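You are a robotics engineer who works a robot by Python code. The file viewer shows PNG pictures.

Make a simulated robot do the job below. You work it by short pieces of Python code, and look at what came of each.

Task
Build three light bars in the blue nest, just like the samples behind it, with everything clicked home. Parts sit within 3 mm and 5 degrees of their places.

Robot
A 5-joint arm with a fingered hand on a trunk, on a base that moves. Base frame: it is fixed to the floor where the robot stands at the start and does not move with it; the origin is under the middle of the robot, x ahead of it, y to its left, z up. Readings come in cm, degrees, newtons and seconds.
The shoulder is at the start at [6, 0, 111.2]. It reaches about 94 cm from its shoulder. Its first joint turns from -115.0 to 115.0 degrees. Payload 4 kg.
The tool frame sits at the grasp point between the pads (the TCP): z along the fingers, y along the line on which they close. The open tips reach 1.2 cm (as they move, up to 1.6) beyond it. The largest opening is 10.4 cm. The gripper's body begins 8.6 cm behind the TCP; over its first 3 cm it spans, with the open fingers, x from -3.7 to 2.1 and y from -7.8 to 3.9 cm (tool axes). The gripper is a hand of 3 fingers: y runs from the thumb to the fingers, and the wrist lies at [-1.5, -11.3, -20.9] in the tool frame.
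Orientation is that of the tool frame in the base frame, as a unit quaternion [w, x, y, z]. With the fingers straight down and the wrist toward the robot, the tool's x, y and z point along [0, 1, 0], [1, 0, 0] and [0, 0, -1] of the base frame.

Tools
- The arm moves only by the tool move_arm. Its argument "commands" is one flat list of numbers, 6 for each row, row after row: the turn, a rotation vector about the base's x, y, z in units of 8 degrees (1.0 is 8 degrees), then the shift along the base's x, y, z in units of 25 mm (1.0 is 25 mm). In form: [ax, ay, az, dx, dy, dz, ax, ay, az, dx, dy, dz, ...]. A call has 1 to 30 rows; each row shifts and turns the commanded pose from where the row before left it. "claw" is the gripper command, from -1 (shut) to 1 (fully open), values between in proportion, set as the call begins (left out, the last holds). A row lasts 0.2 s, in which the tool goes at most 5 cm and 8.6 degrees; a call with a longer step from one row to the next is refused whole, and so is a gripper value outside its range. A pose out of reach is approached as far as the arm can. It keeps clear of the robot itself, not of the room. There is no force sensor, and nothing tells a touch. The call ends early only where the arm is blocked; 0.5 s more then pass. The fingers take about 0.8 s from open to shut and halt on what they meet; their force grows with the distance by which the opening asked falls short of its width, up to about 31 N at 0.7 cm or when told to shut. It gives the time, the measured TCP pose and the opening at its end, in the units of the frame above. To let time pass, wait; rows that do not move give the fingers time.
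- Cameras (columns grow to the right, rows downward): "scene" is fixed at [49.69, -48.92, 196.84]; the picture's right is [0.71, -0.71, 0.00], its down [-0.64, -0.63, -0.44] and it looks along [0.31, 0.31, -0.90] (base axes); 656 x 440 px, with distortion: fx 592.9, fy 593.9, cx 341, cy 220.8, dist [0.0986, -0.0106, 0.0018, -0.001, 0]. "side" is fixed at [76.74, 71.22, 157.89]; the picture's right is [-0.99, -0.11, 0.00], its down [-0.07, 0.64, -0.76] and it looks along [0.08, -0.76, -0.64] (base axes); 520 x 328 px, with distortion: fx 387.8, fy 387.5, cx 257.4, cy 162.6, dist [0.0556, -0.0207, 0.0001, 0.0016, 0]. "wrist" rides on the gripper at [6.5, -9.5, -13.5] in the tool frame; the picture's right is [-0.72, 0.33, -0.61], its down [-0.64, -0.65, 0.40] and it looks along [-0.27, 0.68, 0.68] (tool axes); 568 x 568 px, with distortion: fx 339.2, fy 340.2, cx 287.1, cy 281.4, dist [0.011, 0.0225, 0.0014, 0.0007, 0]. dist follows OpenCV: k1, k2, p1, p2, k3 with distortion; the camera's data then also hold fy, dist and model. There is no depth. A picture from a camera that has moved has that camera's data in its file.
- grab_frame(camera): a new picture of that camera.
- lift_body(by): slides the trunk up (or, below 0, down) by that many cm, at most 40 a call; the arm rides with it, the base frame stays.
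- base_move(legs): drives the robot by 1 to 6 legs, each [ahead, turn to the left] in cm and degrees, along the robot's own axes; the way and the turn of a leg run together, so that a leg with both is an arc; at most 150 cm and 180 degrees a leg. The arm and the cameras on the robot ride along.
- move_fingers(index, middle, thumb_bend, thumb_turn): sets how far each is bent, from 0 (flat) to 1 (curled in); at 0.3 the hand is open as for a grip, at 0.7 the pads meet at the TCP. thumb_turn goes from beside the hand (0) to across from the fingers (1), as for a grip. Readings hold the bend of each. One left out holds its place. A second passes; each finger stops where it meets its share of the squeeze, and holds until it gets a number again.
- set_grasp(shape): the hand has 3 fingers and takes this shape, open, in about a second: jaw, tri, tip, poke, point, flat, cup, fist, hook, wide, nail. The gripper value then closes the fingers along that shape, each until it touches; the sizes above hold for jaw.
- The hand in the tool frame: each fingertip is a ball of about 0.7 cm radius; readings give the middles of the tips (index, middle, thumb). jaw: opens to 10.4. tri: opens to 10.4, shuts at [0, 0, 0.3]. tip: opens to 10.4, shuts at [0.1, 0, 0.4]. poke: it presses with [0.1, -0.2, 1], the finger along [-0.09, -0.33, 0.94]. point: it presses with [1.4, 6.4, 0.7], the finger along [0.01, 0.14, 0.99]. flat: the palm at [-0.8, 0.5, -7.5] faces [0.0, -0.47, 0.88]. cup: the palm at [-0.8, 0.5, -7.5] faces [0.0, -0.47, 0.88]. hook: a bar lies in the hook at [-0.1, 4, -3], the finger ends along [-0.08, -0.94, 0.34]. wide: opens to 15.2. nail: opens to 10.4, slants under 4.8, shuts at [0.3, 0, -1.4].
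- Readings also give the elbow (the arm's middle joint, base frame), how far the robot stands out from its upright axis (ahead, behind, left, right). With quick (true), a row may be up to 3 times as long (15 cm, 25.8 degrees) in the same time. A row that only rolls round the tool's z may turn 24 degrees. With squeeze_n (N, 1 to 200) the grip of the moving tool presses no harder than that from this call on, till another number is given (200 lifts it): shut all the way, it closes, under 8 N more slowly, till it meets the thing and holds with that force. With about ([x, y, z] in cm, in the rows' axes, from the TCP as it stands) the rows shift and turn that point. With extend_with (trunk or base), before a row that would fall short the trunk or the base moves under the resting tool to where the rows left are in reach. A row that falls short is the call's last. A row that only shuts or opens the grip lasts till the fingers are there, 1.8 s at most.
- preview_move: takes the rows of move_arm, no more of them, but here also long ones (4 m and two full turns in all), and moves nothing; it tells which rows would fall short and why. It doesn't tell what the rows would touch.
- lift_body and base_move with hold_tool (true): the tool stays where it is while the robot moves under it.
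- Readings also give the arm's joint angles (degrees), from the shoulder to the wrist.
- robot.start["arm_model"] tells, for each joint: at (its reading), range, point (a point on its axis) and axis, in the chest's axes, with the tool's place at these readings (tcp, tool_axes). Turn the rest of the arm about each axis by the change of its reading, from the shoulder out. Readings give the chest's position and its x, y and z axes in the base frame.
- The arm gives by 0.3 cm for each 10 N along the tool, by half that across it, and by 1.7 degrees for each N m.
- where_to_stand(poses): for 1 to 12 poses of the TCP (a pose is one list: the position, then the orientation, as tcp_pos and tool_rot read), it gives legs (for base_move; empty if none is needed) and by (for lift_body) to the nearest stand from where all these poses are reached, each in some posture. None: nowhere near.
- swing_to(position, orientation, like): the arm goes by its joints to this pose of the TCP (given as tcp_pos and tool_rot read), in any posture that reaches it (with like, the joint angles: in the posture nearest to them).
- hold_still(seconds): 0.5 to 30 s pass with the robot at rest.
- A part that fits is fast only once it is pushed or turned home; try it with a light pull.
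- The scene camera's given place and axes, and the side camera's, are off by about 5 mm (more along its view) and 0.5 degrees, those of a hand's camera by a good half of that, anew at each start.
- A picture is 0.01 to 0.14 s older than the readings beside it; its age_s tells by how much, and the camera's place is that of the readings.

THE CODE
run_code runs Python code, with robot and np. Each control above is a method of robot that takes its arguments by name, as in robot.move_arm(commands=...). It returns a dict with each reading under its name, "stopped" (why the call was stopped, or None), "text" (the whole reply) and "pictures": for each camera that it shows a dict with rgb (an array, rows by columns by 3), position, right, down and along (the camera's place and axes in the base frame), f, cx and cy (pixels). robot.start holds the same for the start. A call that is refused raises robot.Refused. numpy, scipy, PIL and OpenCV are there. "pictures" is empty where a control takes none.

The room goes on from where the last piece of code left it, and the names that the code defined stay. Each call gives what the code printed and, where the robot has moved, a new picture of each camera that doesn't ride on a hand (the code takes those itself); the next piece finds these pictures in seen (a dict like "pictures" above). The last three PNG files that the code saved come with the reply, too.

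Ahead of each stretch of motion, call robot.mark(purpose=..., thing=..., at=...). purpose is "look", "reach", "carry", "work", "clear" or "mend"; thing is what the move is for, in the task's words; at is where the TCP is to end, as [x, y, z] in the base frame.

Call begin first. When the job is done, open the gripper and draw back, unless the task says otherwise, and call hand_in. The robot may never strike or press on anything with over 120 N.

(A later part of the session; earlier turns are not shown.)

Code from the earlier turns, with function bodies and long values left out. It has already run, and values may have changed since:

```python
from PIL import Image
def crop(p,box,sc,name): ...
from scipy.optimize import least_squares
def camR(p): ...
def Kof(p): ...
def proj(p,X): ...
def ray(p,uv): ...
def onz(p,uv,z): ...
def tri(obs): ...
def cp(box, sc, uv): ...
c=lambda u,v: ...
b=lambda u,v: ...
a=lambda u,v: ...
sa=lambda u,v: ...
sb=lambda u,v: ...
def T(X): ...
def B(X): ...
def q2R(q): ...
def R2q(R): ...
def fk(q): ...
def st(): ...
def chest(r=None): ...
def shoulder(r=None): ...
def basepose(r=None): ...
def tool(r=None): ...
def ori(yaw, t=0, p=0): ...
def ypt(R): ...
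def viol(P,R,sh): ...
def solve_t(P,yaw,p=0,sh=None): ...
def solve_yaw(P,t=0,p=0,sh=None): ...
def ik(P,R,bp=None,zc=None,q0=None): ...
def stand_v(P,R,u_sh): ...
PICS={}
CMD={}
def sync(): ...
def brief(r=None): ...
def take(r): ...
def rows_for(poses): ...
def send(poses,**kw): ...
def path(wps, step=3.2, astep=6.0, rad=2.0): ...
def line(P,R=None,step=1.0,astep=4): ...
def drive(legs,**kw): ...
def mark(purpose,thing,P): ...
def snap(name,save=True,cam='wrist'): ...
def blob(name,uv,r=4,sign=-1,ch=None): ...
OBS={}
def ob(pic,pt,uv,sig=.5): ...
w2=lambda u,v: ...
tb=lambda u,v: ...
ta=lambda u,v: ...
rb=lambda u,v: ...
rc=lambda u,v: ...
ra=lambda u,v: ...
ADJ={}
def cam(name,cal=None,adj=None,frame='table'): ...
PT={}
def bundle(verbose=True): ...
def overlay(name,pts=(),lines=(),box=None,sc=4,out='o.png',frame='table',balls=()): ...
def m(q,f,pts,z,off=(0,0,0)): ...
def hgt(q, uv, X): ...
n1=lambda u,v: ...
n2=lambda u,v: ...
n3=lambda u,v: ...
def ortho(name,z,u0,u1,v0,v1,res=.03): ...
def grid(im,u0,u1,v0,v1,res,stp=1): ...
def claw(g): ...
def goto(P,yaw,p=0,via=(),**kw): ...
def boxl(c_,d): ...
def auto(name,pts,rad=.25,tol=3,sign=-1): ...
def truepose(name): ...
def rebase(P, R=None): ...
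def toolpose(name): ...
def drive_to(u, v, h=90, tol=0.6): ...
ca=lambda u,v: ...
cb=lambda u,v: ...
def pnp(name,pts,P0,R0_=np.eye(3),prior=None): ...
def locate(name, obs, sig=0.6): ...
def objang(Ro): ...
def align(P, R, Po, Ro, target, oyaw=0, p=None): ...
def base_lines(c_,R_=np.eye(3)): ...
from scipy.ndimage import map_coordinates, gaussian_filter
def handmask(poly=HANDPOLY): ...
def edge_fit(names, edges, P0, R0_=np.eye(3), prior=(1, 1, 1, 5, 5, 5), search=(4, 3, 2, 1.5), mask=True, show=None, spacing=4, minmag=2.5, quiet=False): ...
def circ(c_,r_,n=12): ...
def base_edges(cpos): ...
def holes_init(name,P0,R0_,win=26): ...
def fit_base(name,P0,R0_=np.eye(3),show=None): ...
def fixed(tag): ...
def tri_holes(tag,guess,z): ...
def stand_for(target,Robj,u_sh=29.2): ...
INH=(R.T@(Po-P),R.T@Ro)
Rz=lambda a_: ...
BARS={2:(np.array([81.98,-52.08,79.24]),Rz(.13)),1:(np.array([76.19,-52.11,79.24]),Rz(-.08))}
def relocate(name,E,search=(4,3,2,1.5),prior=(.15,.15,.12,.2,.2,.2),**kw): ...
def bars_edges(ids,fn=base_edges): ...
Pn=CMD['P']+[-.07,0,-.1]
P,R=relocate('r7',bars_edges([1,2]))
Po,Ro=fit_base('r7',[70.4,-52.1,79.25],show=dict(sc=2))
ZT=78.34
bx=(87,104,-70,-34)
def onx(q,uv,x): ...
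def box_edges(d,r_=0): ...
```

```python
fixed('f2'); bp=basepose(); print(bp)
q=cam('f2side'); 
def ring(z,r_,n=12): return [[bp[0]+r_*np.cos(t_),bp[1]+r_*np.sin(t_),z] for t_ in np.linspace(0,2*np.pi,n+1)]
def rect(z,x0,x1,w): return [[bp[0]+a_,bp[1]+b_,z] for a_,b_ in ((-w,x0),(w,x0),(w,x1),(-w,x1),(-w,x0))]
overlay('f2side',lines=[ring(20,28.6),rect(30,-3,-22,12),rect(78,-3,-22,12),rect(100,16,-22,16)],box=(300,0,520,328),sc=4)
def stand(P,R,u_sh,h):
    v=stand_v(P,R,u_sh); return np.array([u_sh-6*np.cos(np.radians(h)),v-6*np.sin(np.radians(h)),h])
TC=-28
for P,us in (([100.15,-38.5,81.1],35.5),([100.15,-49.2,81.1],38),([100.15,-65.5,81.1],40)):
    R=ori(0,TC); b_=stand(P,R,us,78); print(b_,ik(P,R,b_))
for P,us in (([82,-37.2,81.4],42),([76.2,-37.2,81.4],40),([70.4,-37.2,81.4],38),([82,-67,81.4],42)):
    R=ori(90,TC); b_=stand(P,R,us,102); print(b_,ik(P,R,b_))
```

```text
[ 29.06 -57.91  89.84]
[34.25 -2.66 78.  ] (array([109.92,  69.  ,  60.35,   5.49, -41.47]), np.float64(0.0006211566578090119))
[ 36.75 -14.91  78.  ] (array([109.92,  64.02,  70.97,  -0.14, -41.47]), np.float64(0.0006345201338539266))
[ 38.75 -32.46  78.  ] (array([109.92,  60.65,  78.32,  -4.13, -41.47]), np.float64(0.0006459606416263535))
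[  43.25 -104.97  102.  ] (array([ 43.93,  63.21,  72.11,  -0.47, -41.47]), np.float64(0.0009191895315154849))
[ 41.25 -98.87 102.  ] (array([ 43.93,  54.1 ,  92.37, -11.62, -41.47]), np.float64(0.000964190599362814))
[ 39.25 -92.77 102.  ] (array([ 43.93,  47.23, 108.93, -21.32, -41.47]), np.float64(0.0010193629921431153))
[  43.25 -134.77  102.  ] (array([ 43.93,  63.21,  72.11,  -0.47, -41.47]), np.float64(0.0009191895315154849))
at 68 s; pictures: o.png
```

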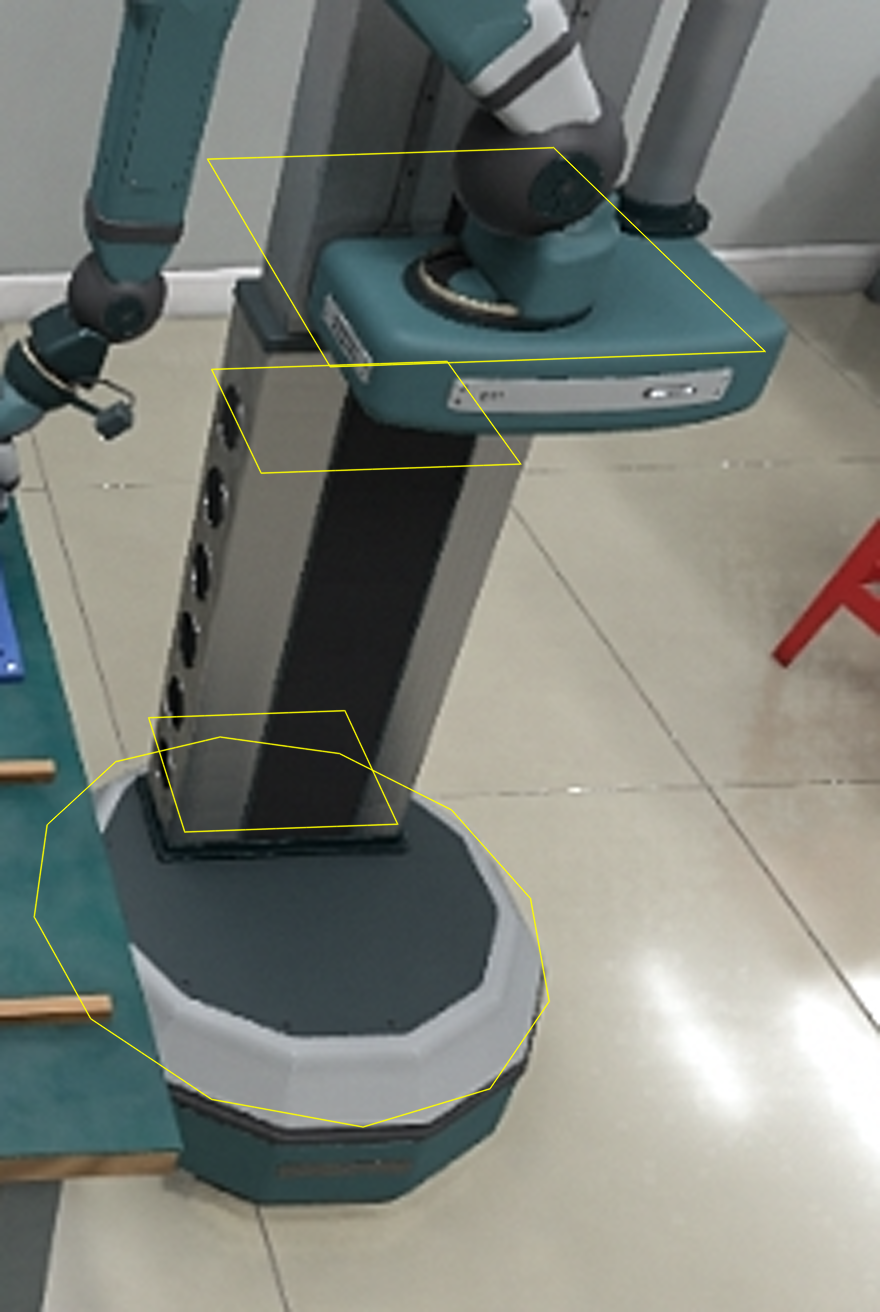

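```python
rebase(*truepose('r7'))
CAPS={'w1':-38.47,'w2':-43.86,'w3':-49.26,'k1':-54.66,'k2':-60.06,'k3':-65.46}; CU=100.16; CZ=78.98
mark('reach','white end cap',[CU,CAPS['w1'],81.1])
P=CMD['P']; r=send(path([([P[0],P[1],83],0,0),([P[0]+4,P[1],86.5],0,0)],step=2.6))
r=take(robot.set_grasp(shape='tip')); print(r['text'])
G=np.array([CU,CAPS['w1'],81.1]); b_=stand(G,ori(0,TC),35.5,78)
legs=drive_to(*b_,tol=1.0); print(legs); r=drive(legs)
ps=goto(G+[0,0,3.6],0,via=[(G+[-5,5,6],-24,0)],rad=5); print(robot.preview_move(commands=rows_for(ps))['text'])
r=send(ps,claw=claw(2.2),squeeze_n=20); print(r['fingertips'],r['bend'],r['joint angles'])
p=snap('w1a')
```

```text
t=69.1 P=[ 74.43 -51.05  86.55] ypt=[-1.   0.1 -0.1] err=[0.03 0.06 0.05] gap=3.01 base=[ 29.07 -57.92  89.84] zc=111.2 stop=None
clock: 70.0
tcp_pos: [81.74, -38.23, 86.55]
tool_rot: [0.001, 0.654, 0.757, 0.002]
finger_gap: 9.18
shape: tip
bend: [0.31, 0.9, 0.34, 0.98]
fingertips: [[0.03, 5.75, 0.16], [-0.85, -0.47, -4.27], [-0.01, -5.93, 0.17]]
joint angles: [90.7, 27.0, 0.0, 134.0, 0.0, -18.1, 0.2]
elbow: [55.8, -43.7, 139.66]
trunk travel left (down, up): [-62.5, 36.5]
robot x, y, heading: [38.34, -52.25, 99.1]
stands out: [28.6, 28.6, 32.6, 51.9]
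chest position: [38.13, -52.39, 111.2]
chest axes: [[-0.1606, 0.987, 0.0], [-0.987, -0.1606, 0.0], [0.0, 0.0, 1.0]]
[[np.float64(55.632448721105845), np.float64(-11.84190419162313)]]
t=73.6 P=[80.69 -5.96 86.54] ypt=[-13.1   0.1  -0.1] err=[0. 0. 0.] gap=9.17 base=[35.18 -3.11 77.75] zc=111.26 stop=None
every row is in reach
fingertips at the last pose, as now bent (base frame): [[110.9, -20.7, 84.5], [104.5, -20.2, 89.2], [99.2, -22.6, 84.6]]
t=77.4 P=[100.01 -38.42  84.76] ypt=[ -0.  -27.8   0.1] err=[-0.15  0.05  0.06] gap=2.28 base=[35.02 -3.1  77.74] zc=111.26 stop=None
[[0.03, 1.79, 0.43], [-0.76, -0.4, -4.7], [-0.09, -1.77, 0.3]] [0.62, 0.93, 0.62, 1.0] [109.6, 62.7, 0.0, 66.3, 0.0, 6.0, -41.3]
at 77 s; pictures: scene, side, w.png
```

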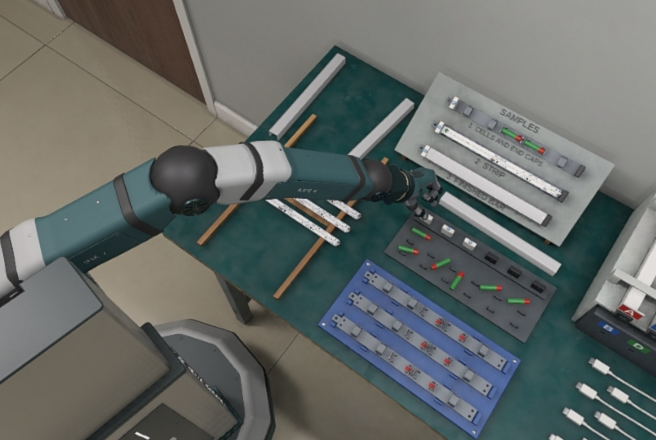

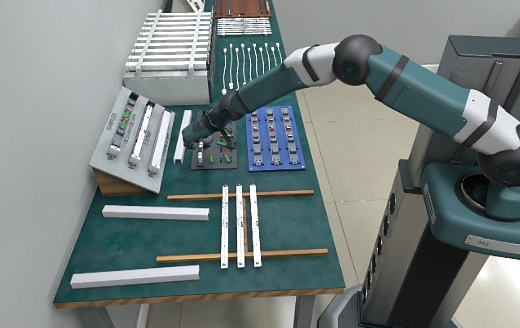

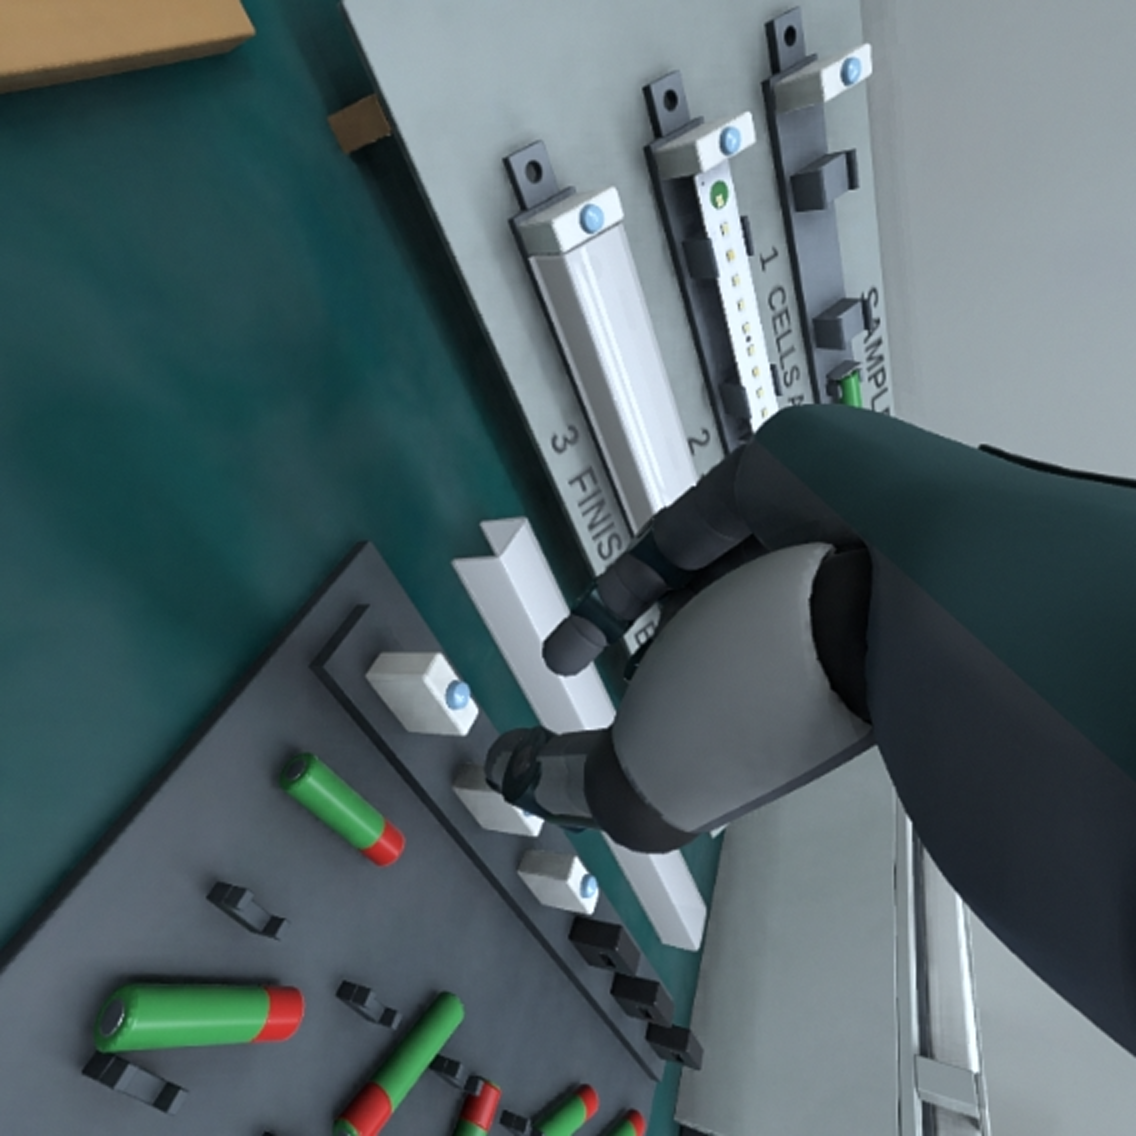

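```python
crop(p,(140,250,310,480),6,'a.png'); crop(p,(240,0,450,220),6,'b.png'); crop(p,(0,360,360,568),4,'c.png')
```

```text
at 77 s; pictures: a.png, b.png, c.png
```

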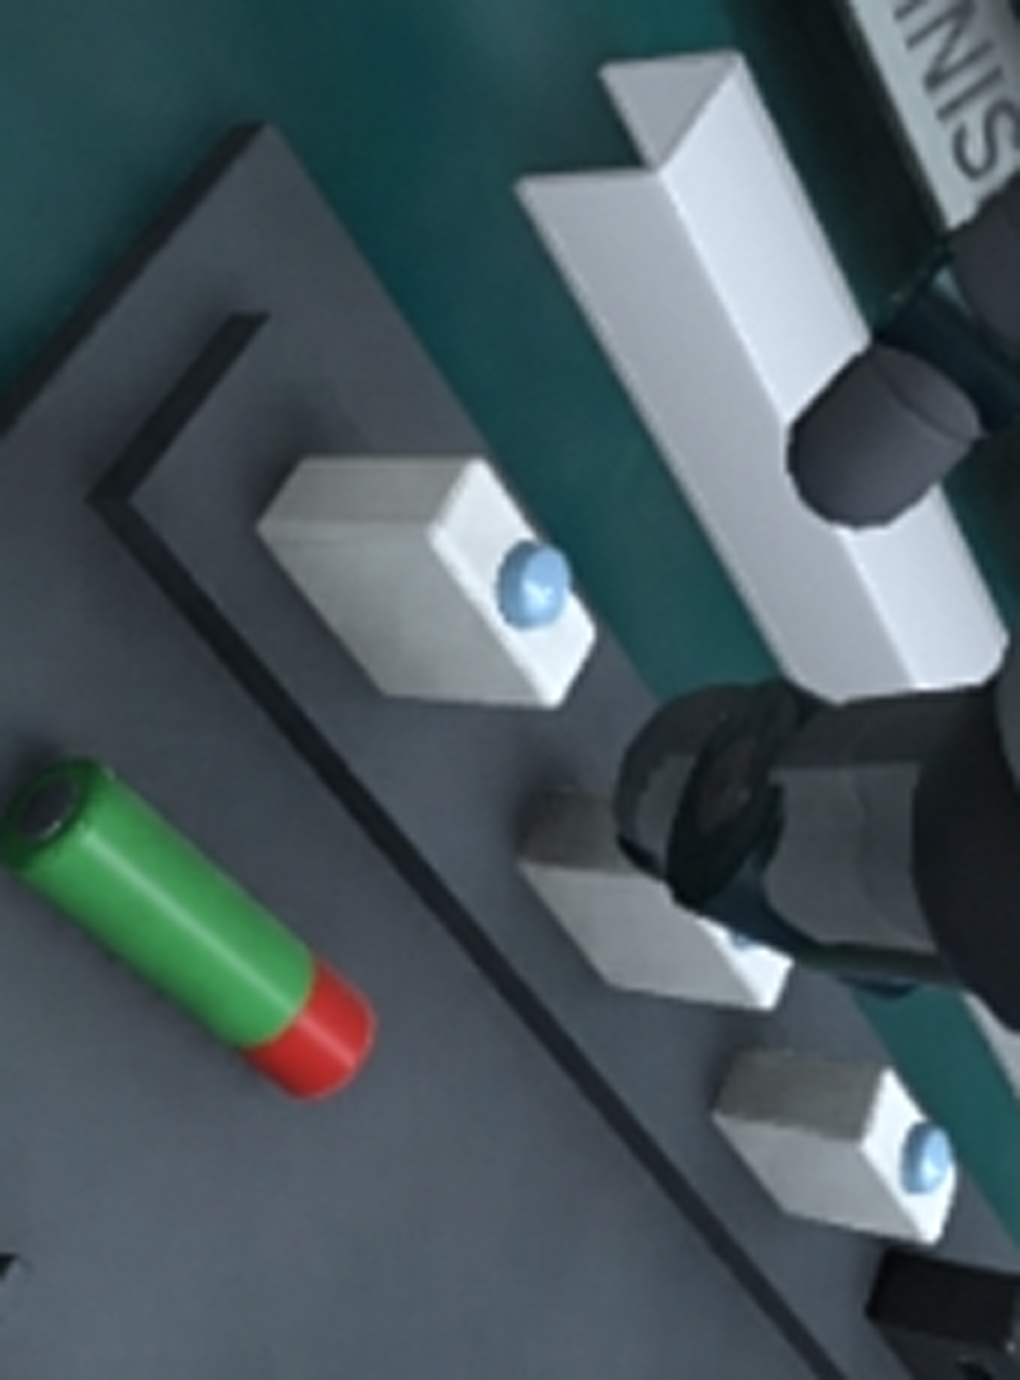

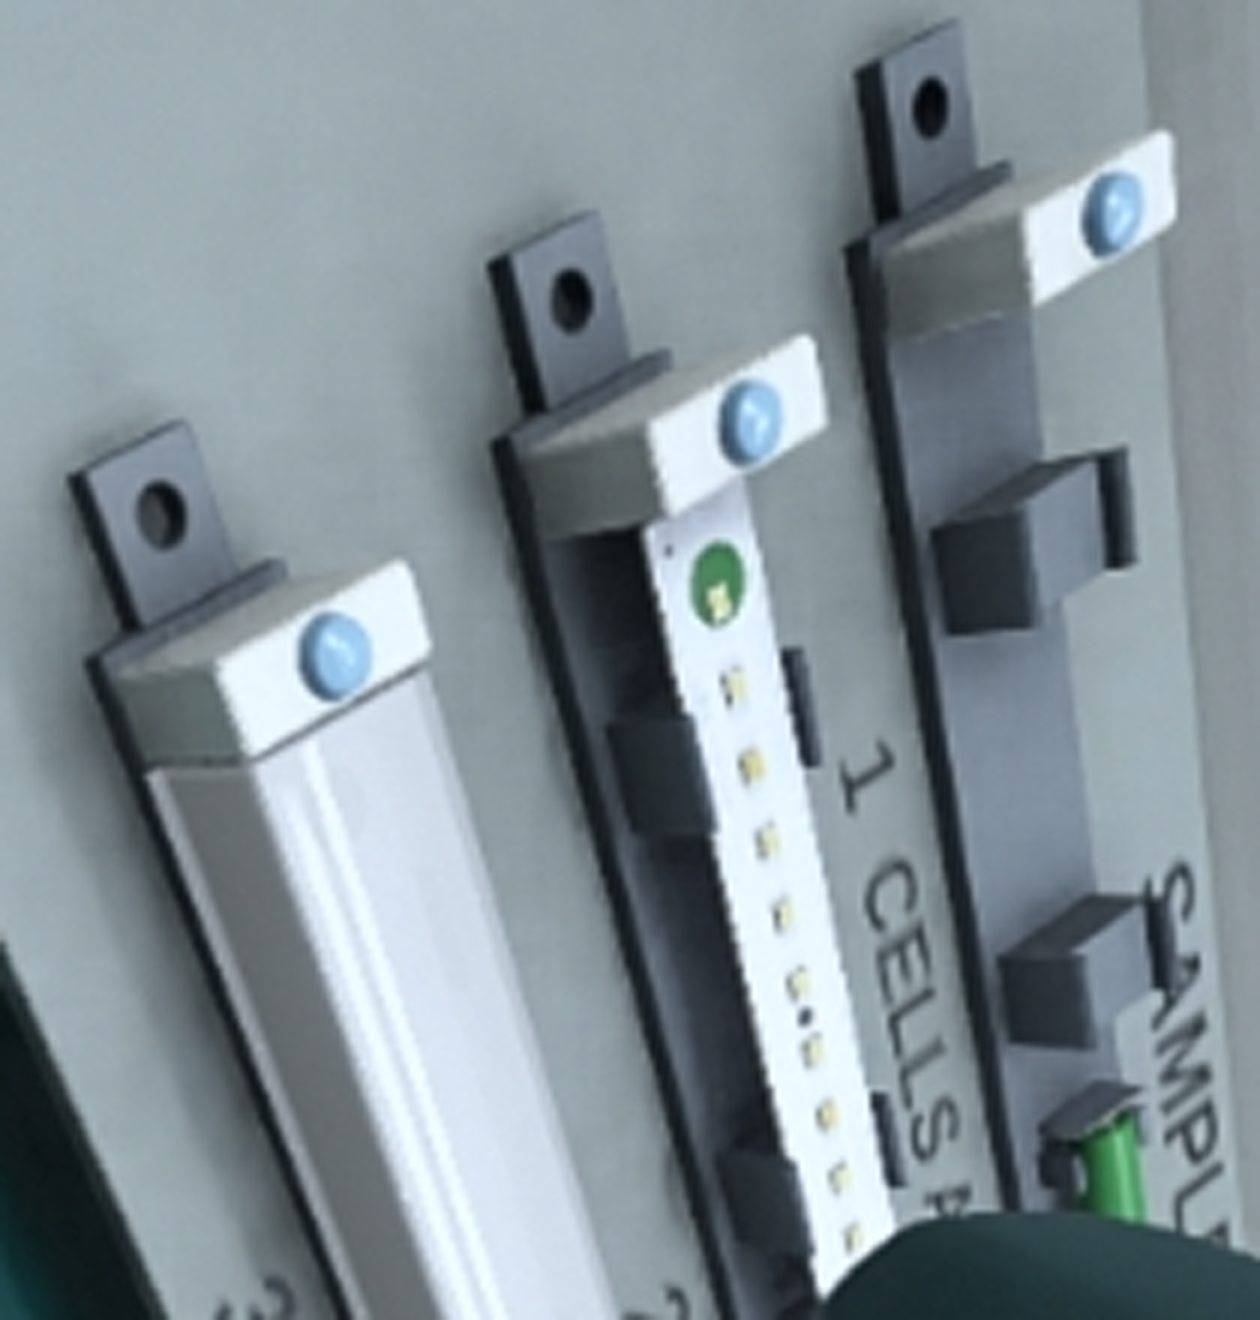

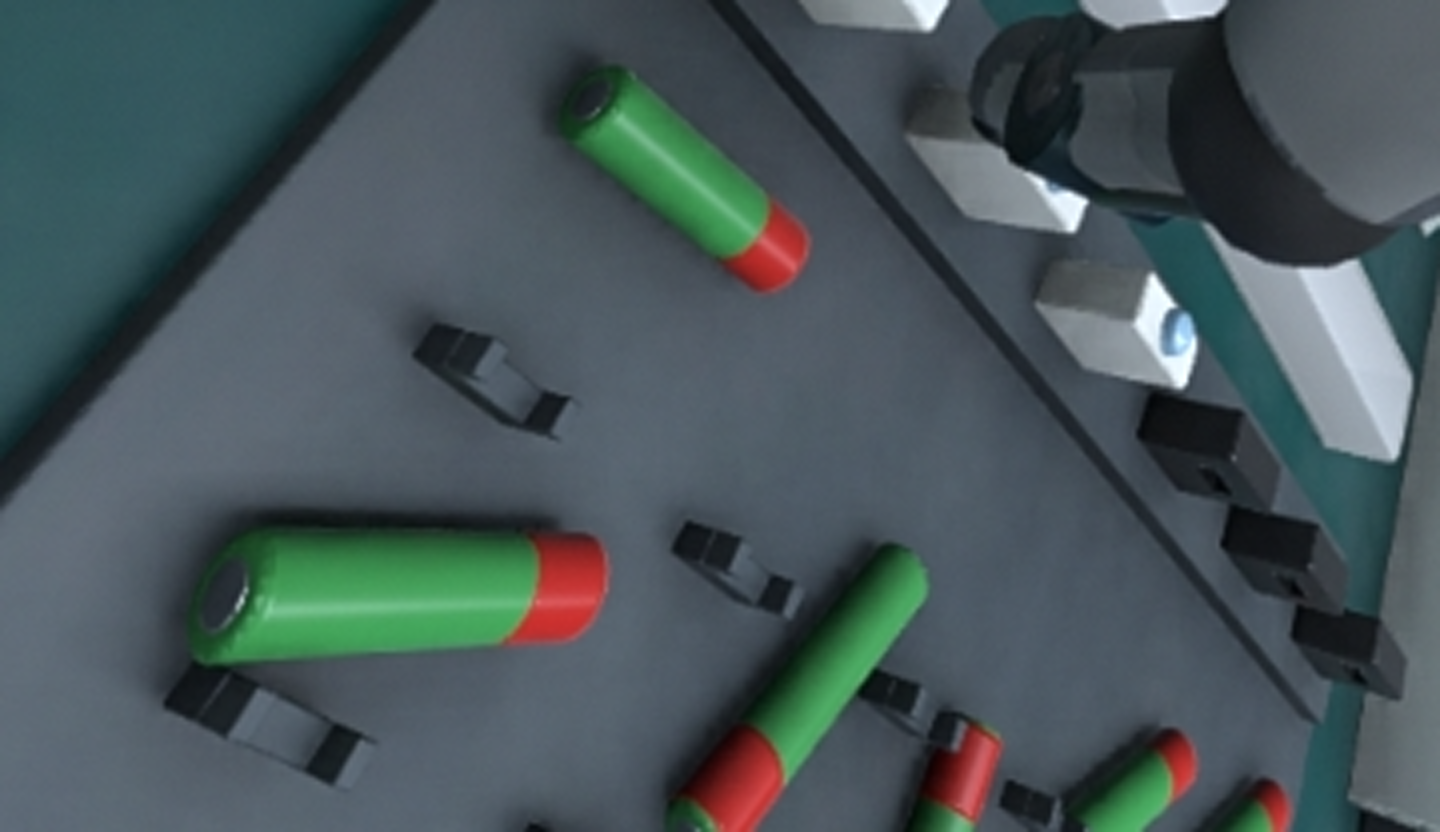

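```python
wa=lambda u,v:cp((140,250),6,(u,v)); c3c=lambda u,v:cp((130,25),5,(u,v))
TRAY_E=[[[99.0,-36.2,78.34],[99.0,-60,78.34]]]
for n,L in {'railNLb':[('w1a',wa(86,498)),('c3',c3c(318,172)),('turn1',ta(72,368))],'railNLt':[('w1a',wa(130,500)),('c3',c3c(335,147))],'railFLb':[('w1a',wa(232,314)),('turn1',ta(70,290))],
 'trFL':[('w1a',wa(268,122))],'w1':[('w1a',wa(535,587))],'w3':[('w1a',wa(925,1158))],
 'cvNb':[('w1a',wa(514,184)),('turn1',ta(156,213))],'cvFb':[('w1a',wa(599,69)),('turn1',ta(156,150))],'cvFt':[('w1a',wa(738,50)),('turn1',ta(201,74)),('c3',c3c(718,119))]}.items():
    for pic,uv in L: ob(pic,n,uv,.7)
bundle(False); print(ADJ['w1a'])
for n in ['railNLb','railNLt','railFLb','trFL','trNL','w1','w3','cvNb','cvFb','cvFt','gFn1L','sNL']: print(n,PT[n],{k[0]:(proj(cam(k[0]),PT[n])[0]-v[0]).round(1).tolist() for k,v in OBS.items() if k[1]==n})
q=cam('w1a'); zr=PT['railNLt'][2]
print(onz(q,[wa(257,528),wa(300,458),wa(385,693)],zr)); print([hgt(q,wa(*t_),onz(q,wa(*f_),zr)[0]) for f_,t_ in (((257,528),(428,530)),((300,458),(484,456)),((385,693),(555,709)))])
for d in ((1.0,2.6,2.4),(1.0,2.5,2.3),(1.0,2.4,2.3),(1.0,2.6,2.3),(.9,2.6,2.3),(1.0,2.5,2.2)):
    print(d); edge_fit(['w1a','c3','c2','turn1'],box_edges(d,.03),[100.16,-38.47,78.95],prior=(1,1,1,.1,.1,.1),mask=False,spacing=2)
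```

```text
rms 0.34062219065950405 wrist sd [0.1  0.11 0.15 0.09 0.11 0.09]
{'wrist': array([ 0.1 ,  0.03, -0.15, -0.05, -0.12,  0.03]), 'scene': array([-0.02, -0.44,  0.22, -0.2 , -0.3 ,  0.35]), 'side': array([-0.11, -0.13,  0.26, -0.06, -0.06, -0.12])}
[-0.01  0.01 -0.03  0.01  0.01 -0.01]
railNLb [ 98.96 -35.97  78.69] {'w1a': [-0.0, 0.1], 'c3': [0.1, 0.1], 'turn1': [-0.3, -0.3]}
railNLt [ 98.99 -36.01  79.18] {'w1a': [-0.1, -0.0], 'c3': [0.2, -0.1]}
railFLb [101.41 -36.05  78.58] {'w1a': [-0.0, -0.0], 'turn1': [0.1, -0.0]}
trFL [103.16 -35.04  78.52] {'scene0': [-0.0, 0.1], 'side0': [-0.3, -0.1], 'turn1': [-0.1, -0.2], 'c2': [0.5, 0.4], 'c3': [-0.2, -0.2], 'r1': [-0.7, 0.0], 'w1a': [0.3, 0.1]}
trNL [ 88.75 -35.02  78.5 ] {'scene0': [-0.2, 0.3], 'side0': [-0.0, -0.0], 'turn1': [-0.1, -0.2], 'c2': [-0.2, 0.3], 'c3': [0.1, -0.2], 'r1': [0.1, 0.1]}
w1 [100.15 -38.46  81.66] {'scene0': [-0.4, 0.3], 'side0': [0.2, -0.1], 'turn1': [0.3, 0.1], 'c2': [-0.0, -0.3], 'c3': [0.3, 0.1], 'r1': [0.1, 0.1], 'w1a': [-0.3, -0.3]}
w3 [100.16 -49.23  81.64] {'scene0': [-0.0, -0.2], 'side0': [-0.1, -0.2], 'turn1': [0.3, 0.1], 'c2': [-0.1, -0.5], 'c3': [-0.1, 0.2], 'r1': [0.2, 0.1], 'w1a': [-0.3, -0.0]}
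cvNb [106.01 -38.3   78.19] {'w1a': [0.1, 0.0], 'turn1': [-0.2, 0.1]}
cvFb [108.52 -38.48  78.04] {'w1a': [0.0, 0.0], 'turn1': [-0.0, 0.0]}
cvFt [108.62 -38.49  80.12] {'w1a': [-0.2, 0.1], 'turn1': [-0.3, -0.1], 'c3': [0.3, -0.1]}
gFn1L [ 80.03 -42.67  78.99] {'c2': [-0.1, -0.3], 'turn1': [0.4, 0.9], 'rack1': [0.3, 0.4], 'c3': [0.0, -0.1], 'r1': [0.1, -0.2]}
sNL [ 68.07 -34.01  78.96] {'scene0': [0.1, -0.1], 'side0': [0.1, -0.3], 'turn1': [-0.2, -0.0], 'rack1': [0.0, 0.1]}
[[ 99.81 -37.33  79.18]
 [100.64 -37.27  79.18]
 [ 99.8  -39.84  79.18]]
[array([ 99.83, -37.32,  81.28]), array([100.66, -37.26,  81.47]), array([ 99.78, -39.86,  81.34])]
(1.0, 2.6, 2.4)
fit [100.19 -38.46  79.27] yaw,aboutU,aboutV [ 0.06 -0.02 -3.03] n 190 med 0.16 sd [0.01 0.01 0.01 0.1  0.54 0.12]
(1.0, 2.5, 2.3)
fit [100.18 -38.45  79.26] yaw,aboutU,aboutV [-0.04 -0.04 -1.54] n 199 med 0.3 sd [0.01 0.01 0.01 0.11 0.42 0.11]
(1.0, 2.4, 2.3)
fit [100.11 -38.37  79.29] yaw,aboutU,aboutV [-0.05  0.01 -0.08] n 190 med 0.26 sd [0.01 0.01 0.01 0.1  0.15 0.12]
(1.0, 2.6, 2.3)
fit [100.19 -38.46  79.25] yaw,aboutU,aboutV [ 0.06  0.   -1.7 ] n 206 med 0.2 sd [0.01 0.01 0.01 0.1  0.43 0.12]
(0.9, 2.6, 2.3)
fit [100.15 -38.45  79.24] yaw,aboutU,aboutV [-0.06  0.    0.03] n 196 med 0.2 sd [0.01 0.01 0.01 0.1  0.1  0.13]
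(1.0, 2.5, 2.2)
fit [100.14 -38.44  79.3 ] yaw,aboutU,aboutV [-0.04 -0.02  0.  ] n 193 med 0.25 sd [0.01 0.01 0.01 0.1  0.1  0.11]
at 77 s; pictures: none, as the robot has not moved
```

```python
ims=[]
for n in ('w1a','rack2','rack4','c4'):
    tips=np.array(PICS[n]['state']['fingertips']); overlay(n,balls=[(t_,.7) for t_ in tips],pts=tips,box=(230,290,340,420),sc=5,frame='tool'); ims.append(np.array(Image.open('o.png')))
Image.fromarray(np.vstack([np.hstack(ims[:2]),np.hstack(ims[2:])])).save('o.png')
```

```text
at 77 s; pictures: o.png
```

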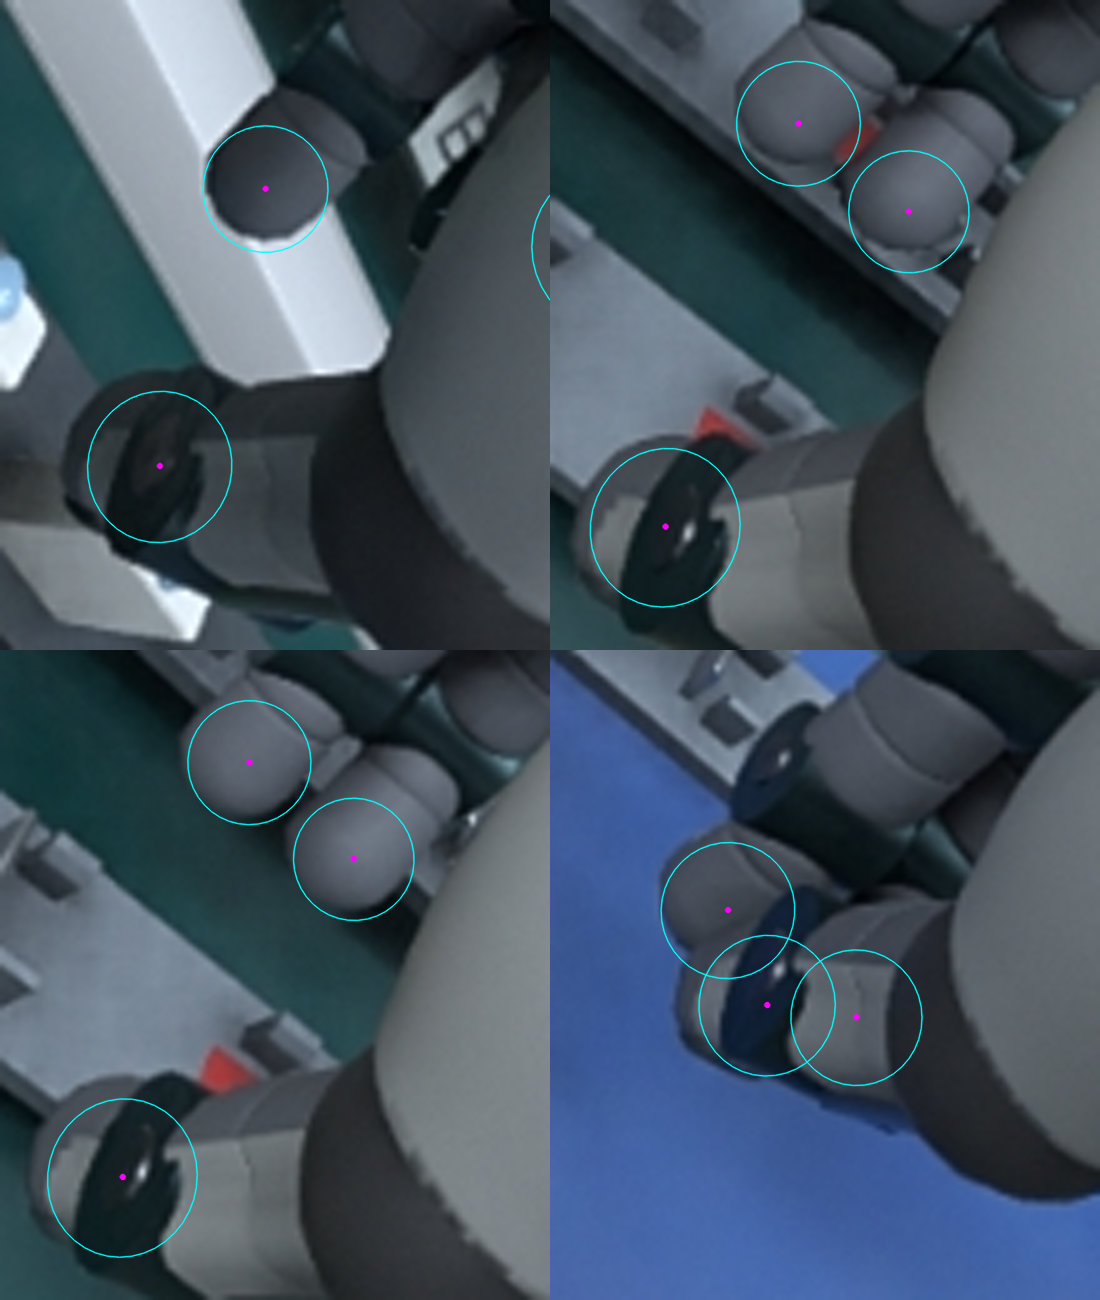

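```python
for i in BARS: BARS[i]=(BARS[i][0]+[.03,.03,.18],BARS[i][1])
CAPD=(1.0,2.6,2.3); cap_e=box_edges(CAPD,.03)
Pc,Rc=edge_fit('w1a',cap_e,[100.16,-38.46,79.2],prior=(.3,.3,.05,.05,.05,.05),mask=False,spacing=2)
P,R=truepose('w1a'); rebase(P,R)
def grasp_pose(pt,yaw,p=0,tipz=.36):
    G=np.array(pt,float)
    for _ in range(3): Rg=ori(yaw,solve_t(G,yaw,p),p); G=np.array(pt)-Rg@np.array([0,0,tipz])
    return G,Rg
G,Rg=grasp_pose(Pc+[0,0,1.7],0); print(G,ypt(Rg))
r=send([(G+[0,0,z_],Rg) for z_ in (2.4,1.3,.5,0)])
p=snap('w1b',False); P,R=truepose('w1b'); tips=P+np.array(r['fingertips'])@R.T; print(tips)
Pc,Rc=edge_fit('w1b',cap_e,Pc,prior=(.3,.3,.1,.05,.05,.05),mask=False,spacing=2,show=dict(box=(200,270,370,450),sc=6))
```

```text
fit [100.32 -38.67  79.03] yaw,aboutU,aboutV [ 0.  0. -0.] n 64 med 0.09 sd [0.03 0.04 0.04 0.05 0.05 0.05]
[100.32 -38.5   81.05] [ -0.   -27.96   0.  ]
t=78.5 P=[100.44 -38.47  81.04] ypt=[ -0.  -28.   -0.2] err=[ 0.12  0.03 -0.01] gap=2.28 base=[35.02 -3.11 77.74] zc=111.26 stop=None
[[102.28 -38.63  80.64]
 [100.07 -36.91  85.52]
 [ 98.72 -38.68  80.79]]
fit [100.37 -38.64  79.08] yaw,aboutU,aboutV [-0. -0.  0.] n 56 med 0.11 sd [0.03 0.04 0.04 0.05 0.05 0.05]
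at 79 s; pictures: scene, side, o.png
```

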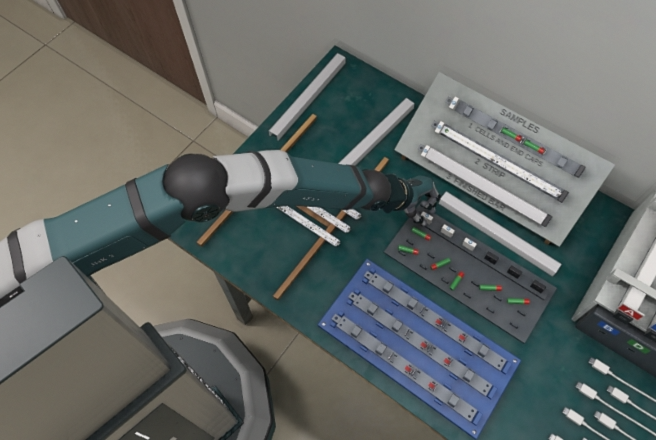

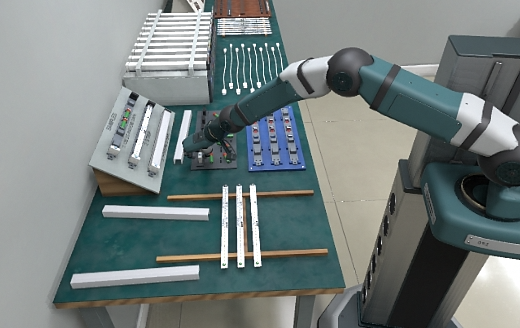

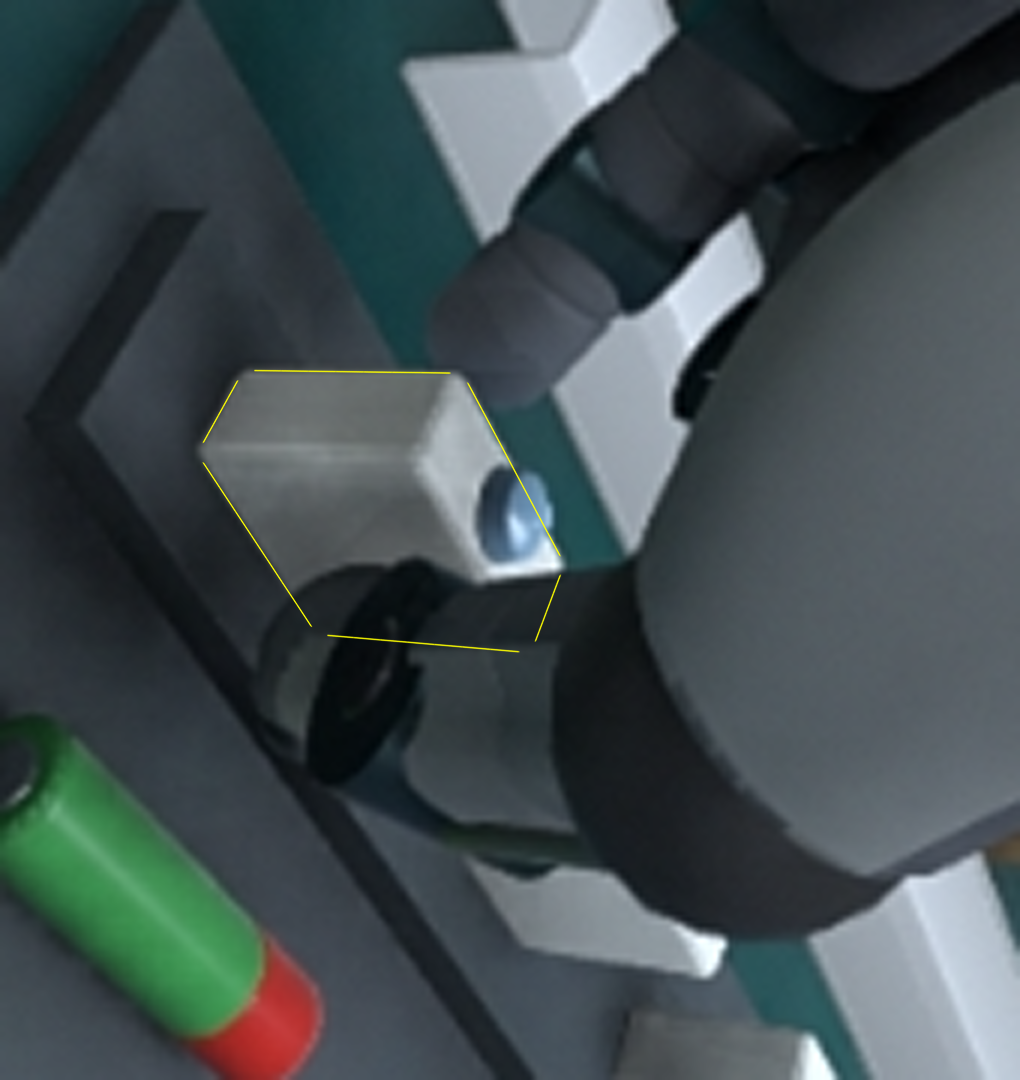

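```python
import inspect
def edge_data(n,E,Pp,Rp,sr=1.5,spacing=2,hm=None,minmag=2.5):
    q=cam(n); im=gaussian_filter(q['rgb'].astype(float),(.6,.6,0)); X=[];Dd=[]
    for L in E:
        L=np.array(L,float)
        for a_,b_ in zip(L[:-1],L[1:]):
            uv=proj(q,Pp+np.array([a_,b_])@Rp.T); k=max(1,int(min(np.linalg.norm(uv[1]-uv[0]),900)/spacing))
            for t_ in (np.arange(k)+.5)/k: X.append(a_+(b_-a_)*t_); Dd.append((b_-a_)/np.linalg.norm(b_-a_))
    X=np.array(X);Dd=np.array(Dd); uv=proj(q,Pp+X@Rp.T); tg=proj(q,Pp+(X+.01*Dd)@Rp.T)-uv; tg/=np.linalg.norm(tg,axis=1,keepdims=True); nr=np.c_[-tg[:,1],tg[:,0]]
    H_,W_=im.shape[:2]; ok=(uv[:,0]>3)&(uv[:,1]>3)&(uv[:,0]<W_-4)&(uv[:,1]<H_-4)
    if hm is not None: ok[ok]&=hm[uv[ok,1].astype(int),uv[ok,0].astype(int)]==0
    X,uv,nr,tg=X[ok],uv[ok],nr[ok],tg[ok]; ts=np.arange(-sr-.5,sr+.51,.25); prof=0
    for o_ in (-1,0,1):
        S_=uv[:,None,:]+nr[:,None,:]*ts[None,:,None]+o_*tg[:,None,:]
        prof=prof+np.stack([map_coordinates(im[...,c_],[S_[...,1],S_[...,0]],order=1,mode='nearest') for c_ in range(3)],-1)/3
    g=np.linalg.norm(prof[:,4:]-prof[:,:-4],axis=2)/np.sqrt(3); tt=ts[2:-2]; j=g.argmax(1); i_=np.arange(len(j))
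    good=(j>0)&(j<len(tt)-1)&(g[i_,j]>minmag); jl=np.clip(j-1,0,len(tt)-1); jr=np.clip(j+1,0,len(tt)-1)
    den=g[i_,jl]-2*g[i_,j]+g[i_,jr]; off=tt[j]+.25*np.where(den<0,.5*(g[i_,jl]-g[i_,jr])/np.minimum(den,-1e-9),0)
    return q,X[good],(uv+nr*off[:,None])[good],nr[good]
TIPPOLY=np.array([[568,235],[500,222],[430,200],[385,198],[365,220],[325,255],[285,295],[266,322],[272,340],[300,342],[304,360],[250,360],[238,380],[240,402],[262,420],[300,430],[325,432],[350,424],[436,374],[452,430],[490,478],[568,535]])
def fit_dims(names,d,P0):
    d=np.array(d,float); P0=np.array(P0,float)
    for sr in (3,2,1.5):
        D=[edge_data(n,box_edges(d)(cam(n)['position']-P0),P0,np.eye(3),sr,hm=handmask(TIPPOLY) if n=='w1b' else None) for n in names]
        o=least_squares(lambda x:np.concatenate([((proj(q,x[:3]+X*x[3:]/d)-U)*N).sum(1) for q,X,U,N in D if len(X)]),np.r_[P0,d],loss='cauchy',f_scale=.7); P0,d=o.x[:3],o.x[3:]
    print(P0,d,np.median(np.abs(o.fun)).round(2),len(o.fun)); return P0,d
fit_dims(['w1a','w1b','c3','c2','turn1','r1'],(.95,2.55,2.25),[100.17,-38.46,79.22])
fit_dims(['w1a','c3','c2','turn1','r1'],(.95,2.55,2.25),[100.17,-49.25,79.22])
Pk,dk=fit_dims(['w1a','turn1'],(.95,2.55,2.25),[100.17,-54.66,79.22])
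```

```text
[100.18 -38.46  79.3 ] [0.94 2.55 2.15] 0.13 275
[100.12 -49.22  79.31] [0.9  2.53 2.17] 0.13 193
[100.12 -54.58  79.3 ] [0.9  2.52 2.16] 0.13 58
at 79 s; pictures: none, as the robot has not moved
```

```python
CAPD=(.93,2.54,2.16); cap_e=box_edges(CAPD); CZ=79.3; TM=handmask(TIPPOLY)
Pc,Rc=edge_fit('w1b',cap_e,[100.18,-38.46,CZ],prior=(.1,.1,.03,.05,.05,.05),mask=TM,spacing=2)
rebase(P,R); G,Rg=grasp_pose(Pc+[0,0,1.55],0); print(G-P)
r=send([(G,Rg)]); print(tool()[0]+np.array(r['fingertips'])@tool()[1].T)
r=send([(G,Rg)],claw=-1,squeeze_n=12); print(r['fingertips'])
mark('carry','white end cap',[82,-37.2,81.4])
r=send([(G+[0,0,z_],Rg) for z_ in (.3,.8,1.6,2.6,3.6)]); print(r['fingertips'])
p=snap('w1c',False); crop(p,(180,270,350,450),6,'a.png')
```

```text
fit [100.2  -38.43  79.32] yaw,aboutU,aboutV [ 0. -0.  0.] n 36 med 0.12 sd [0.03 0.03 0.03 0.05 0.05 0.05]
[-0.3   0.19  0.16]
t=79.1 P=[100.13 -38.21  81.  ] ypt=[  0.1 -27.6   0.2] err=[-0.06  0.06 -0.18] gap=2.28 base=[35.01 -3.11 77.74] zc=111.26 stop=None
[[101.92 -38.38  80.6 ]
 [ 99.74 -36.71  85.52]
 [ 98.36 -38.43  80.78]]
t=80.6 P=[100.14 -38.22  81.  ] ypt=[  0.1 -27.6   0.2] err=[-0.05  0.05 -0.18] gap=0.92 base=[35.01 -3.11 77.75] zc=111.26 stop=None
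[[0.07, 0.92, 0.32], [-0.89, -0.29, -5.08], [0.01, -1.0, 0.23]]
t=82.1 P=[100.04 -38.34  84.66] ypt=[  0.1 -27.6   0.2] err=[-0.16 -0.08 -0.12] gap=0.92 base=[35.02 -3.11 77.74] zc=111.26 stop=None
[[0.07, 0.92, 0.32], [-0.95, -0.22, -5.78], [0.01, -1.0, 0.23]]
at 82 s; pictures: scene, side, a.png
```

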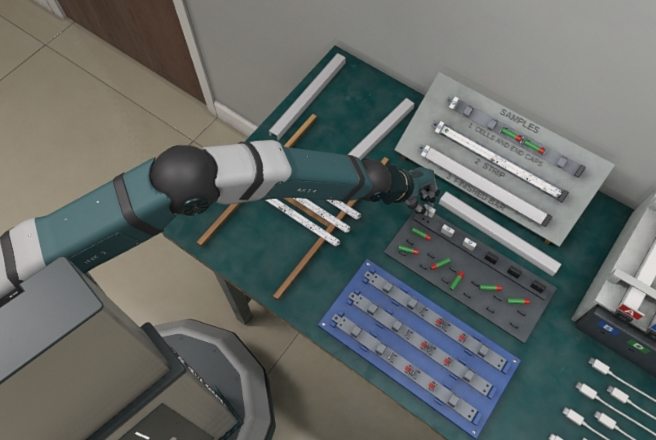

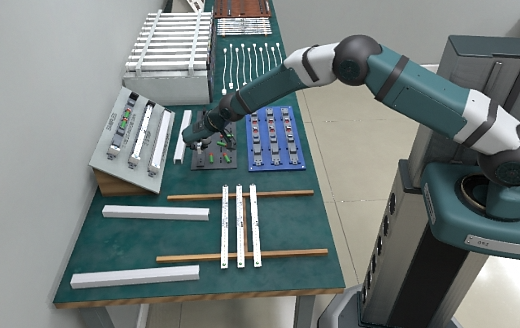

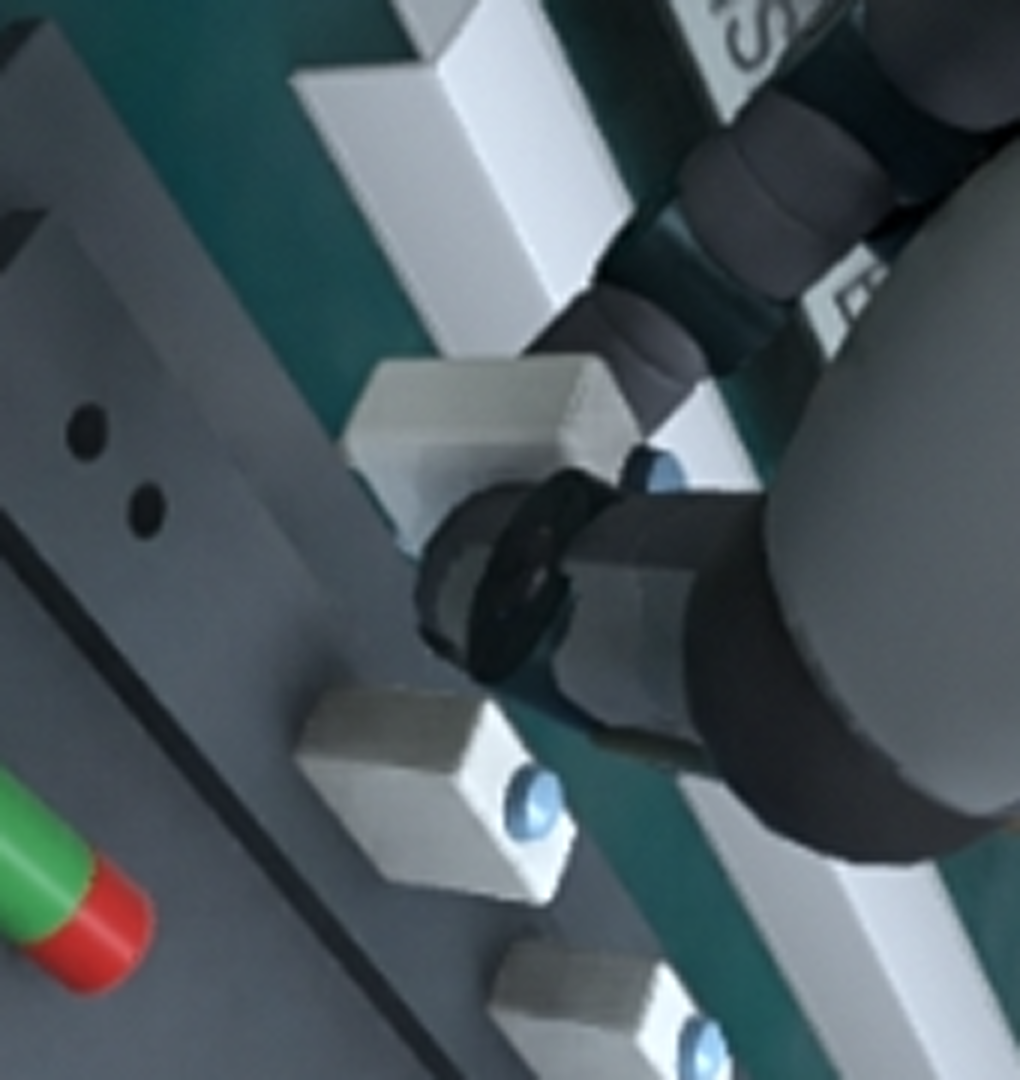

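```python
CLPOLY=np.array([[568,235],[500,222],[430,200],[385,198],[365,220],[325,255],[306,300],[304,340],[283,341],[281,345],[272,345],[256,350],[246,364],[246,378],[262,388],[295,402],[325,418],[350,412],[436,365],[452,430],[490,478],[568,535]]); CM=handmask(CLPOLY)
def cap_e2(cpos):
    E=cap_e(cpos); hx,hy,hz=CAPD
    E.append([[-hx/2-.0,hy/2-.0,hz],[hx/2,hy/2,hz]][::1])
    return E[:-1]
def fit_cap(name,show=True,y0=-.03,inh=None):
    P,R=truepose(name); inh=inh or INH; Pi=inh[0].copy(); Pi[1]=y0; ax=int(abs(R[1,1])>abs(R[0,1])); pr=[.15,.15,.15,2,2,2]; pr[ax]=.01
    Pc,Rc=edge_fit(name,cap_e,P+R@Pi,R@inh[1],prior=pr,mask=CM,spacing=1.5,search=(5,3,2,1.5),show=dict(box=(190,280,350,420),sc=7) if show else None)
    print('in hand',R.T@(Pc-P),ypt(R)); return Pc,Rc
P,R=truepose('w1c'); INH=(Rg.T@(Pc+[0,0,.1]-G),ori(0,-27.7).T)
Pc,Rc=fit_cap('w1c'); INH=(R.T@(Pc-P),R.T@Rc)
q=cam('w1c'); print(onz(q,[blob('w1c',cp((180,270),6,x),5) for x in ((86,432),(146,511))],79.27))
```

```text
fit [100.03 -38.45  82.86] yaw,aboutU,aboutV [-0.08  1.21  3.72] n 45 med 0.18 sd [0.01 0.03 0.03 1.1  1.05 1.32]
in hand [ 0.69 -0.03  1.6 ] [  0.06 -27.66   0.15]
[[100.06 -37.78  79.27]
 [100.05 -38.97  79.27]]
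at 82 s; pictures: o.png
```

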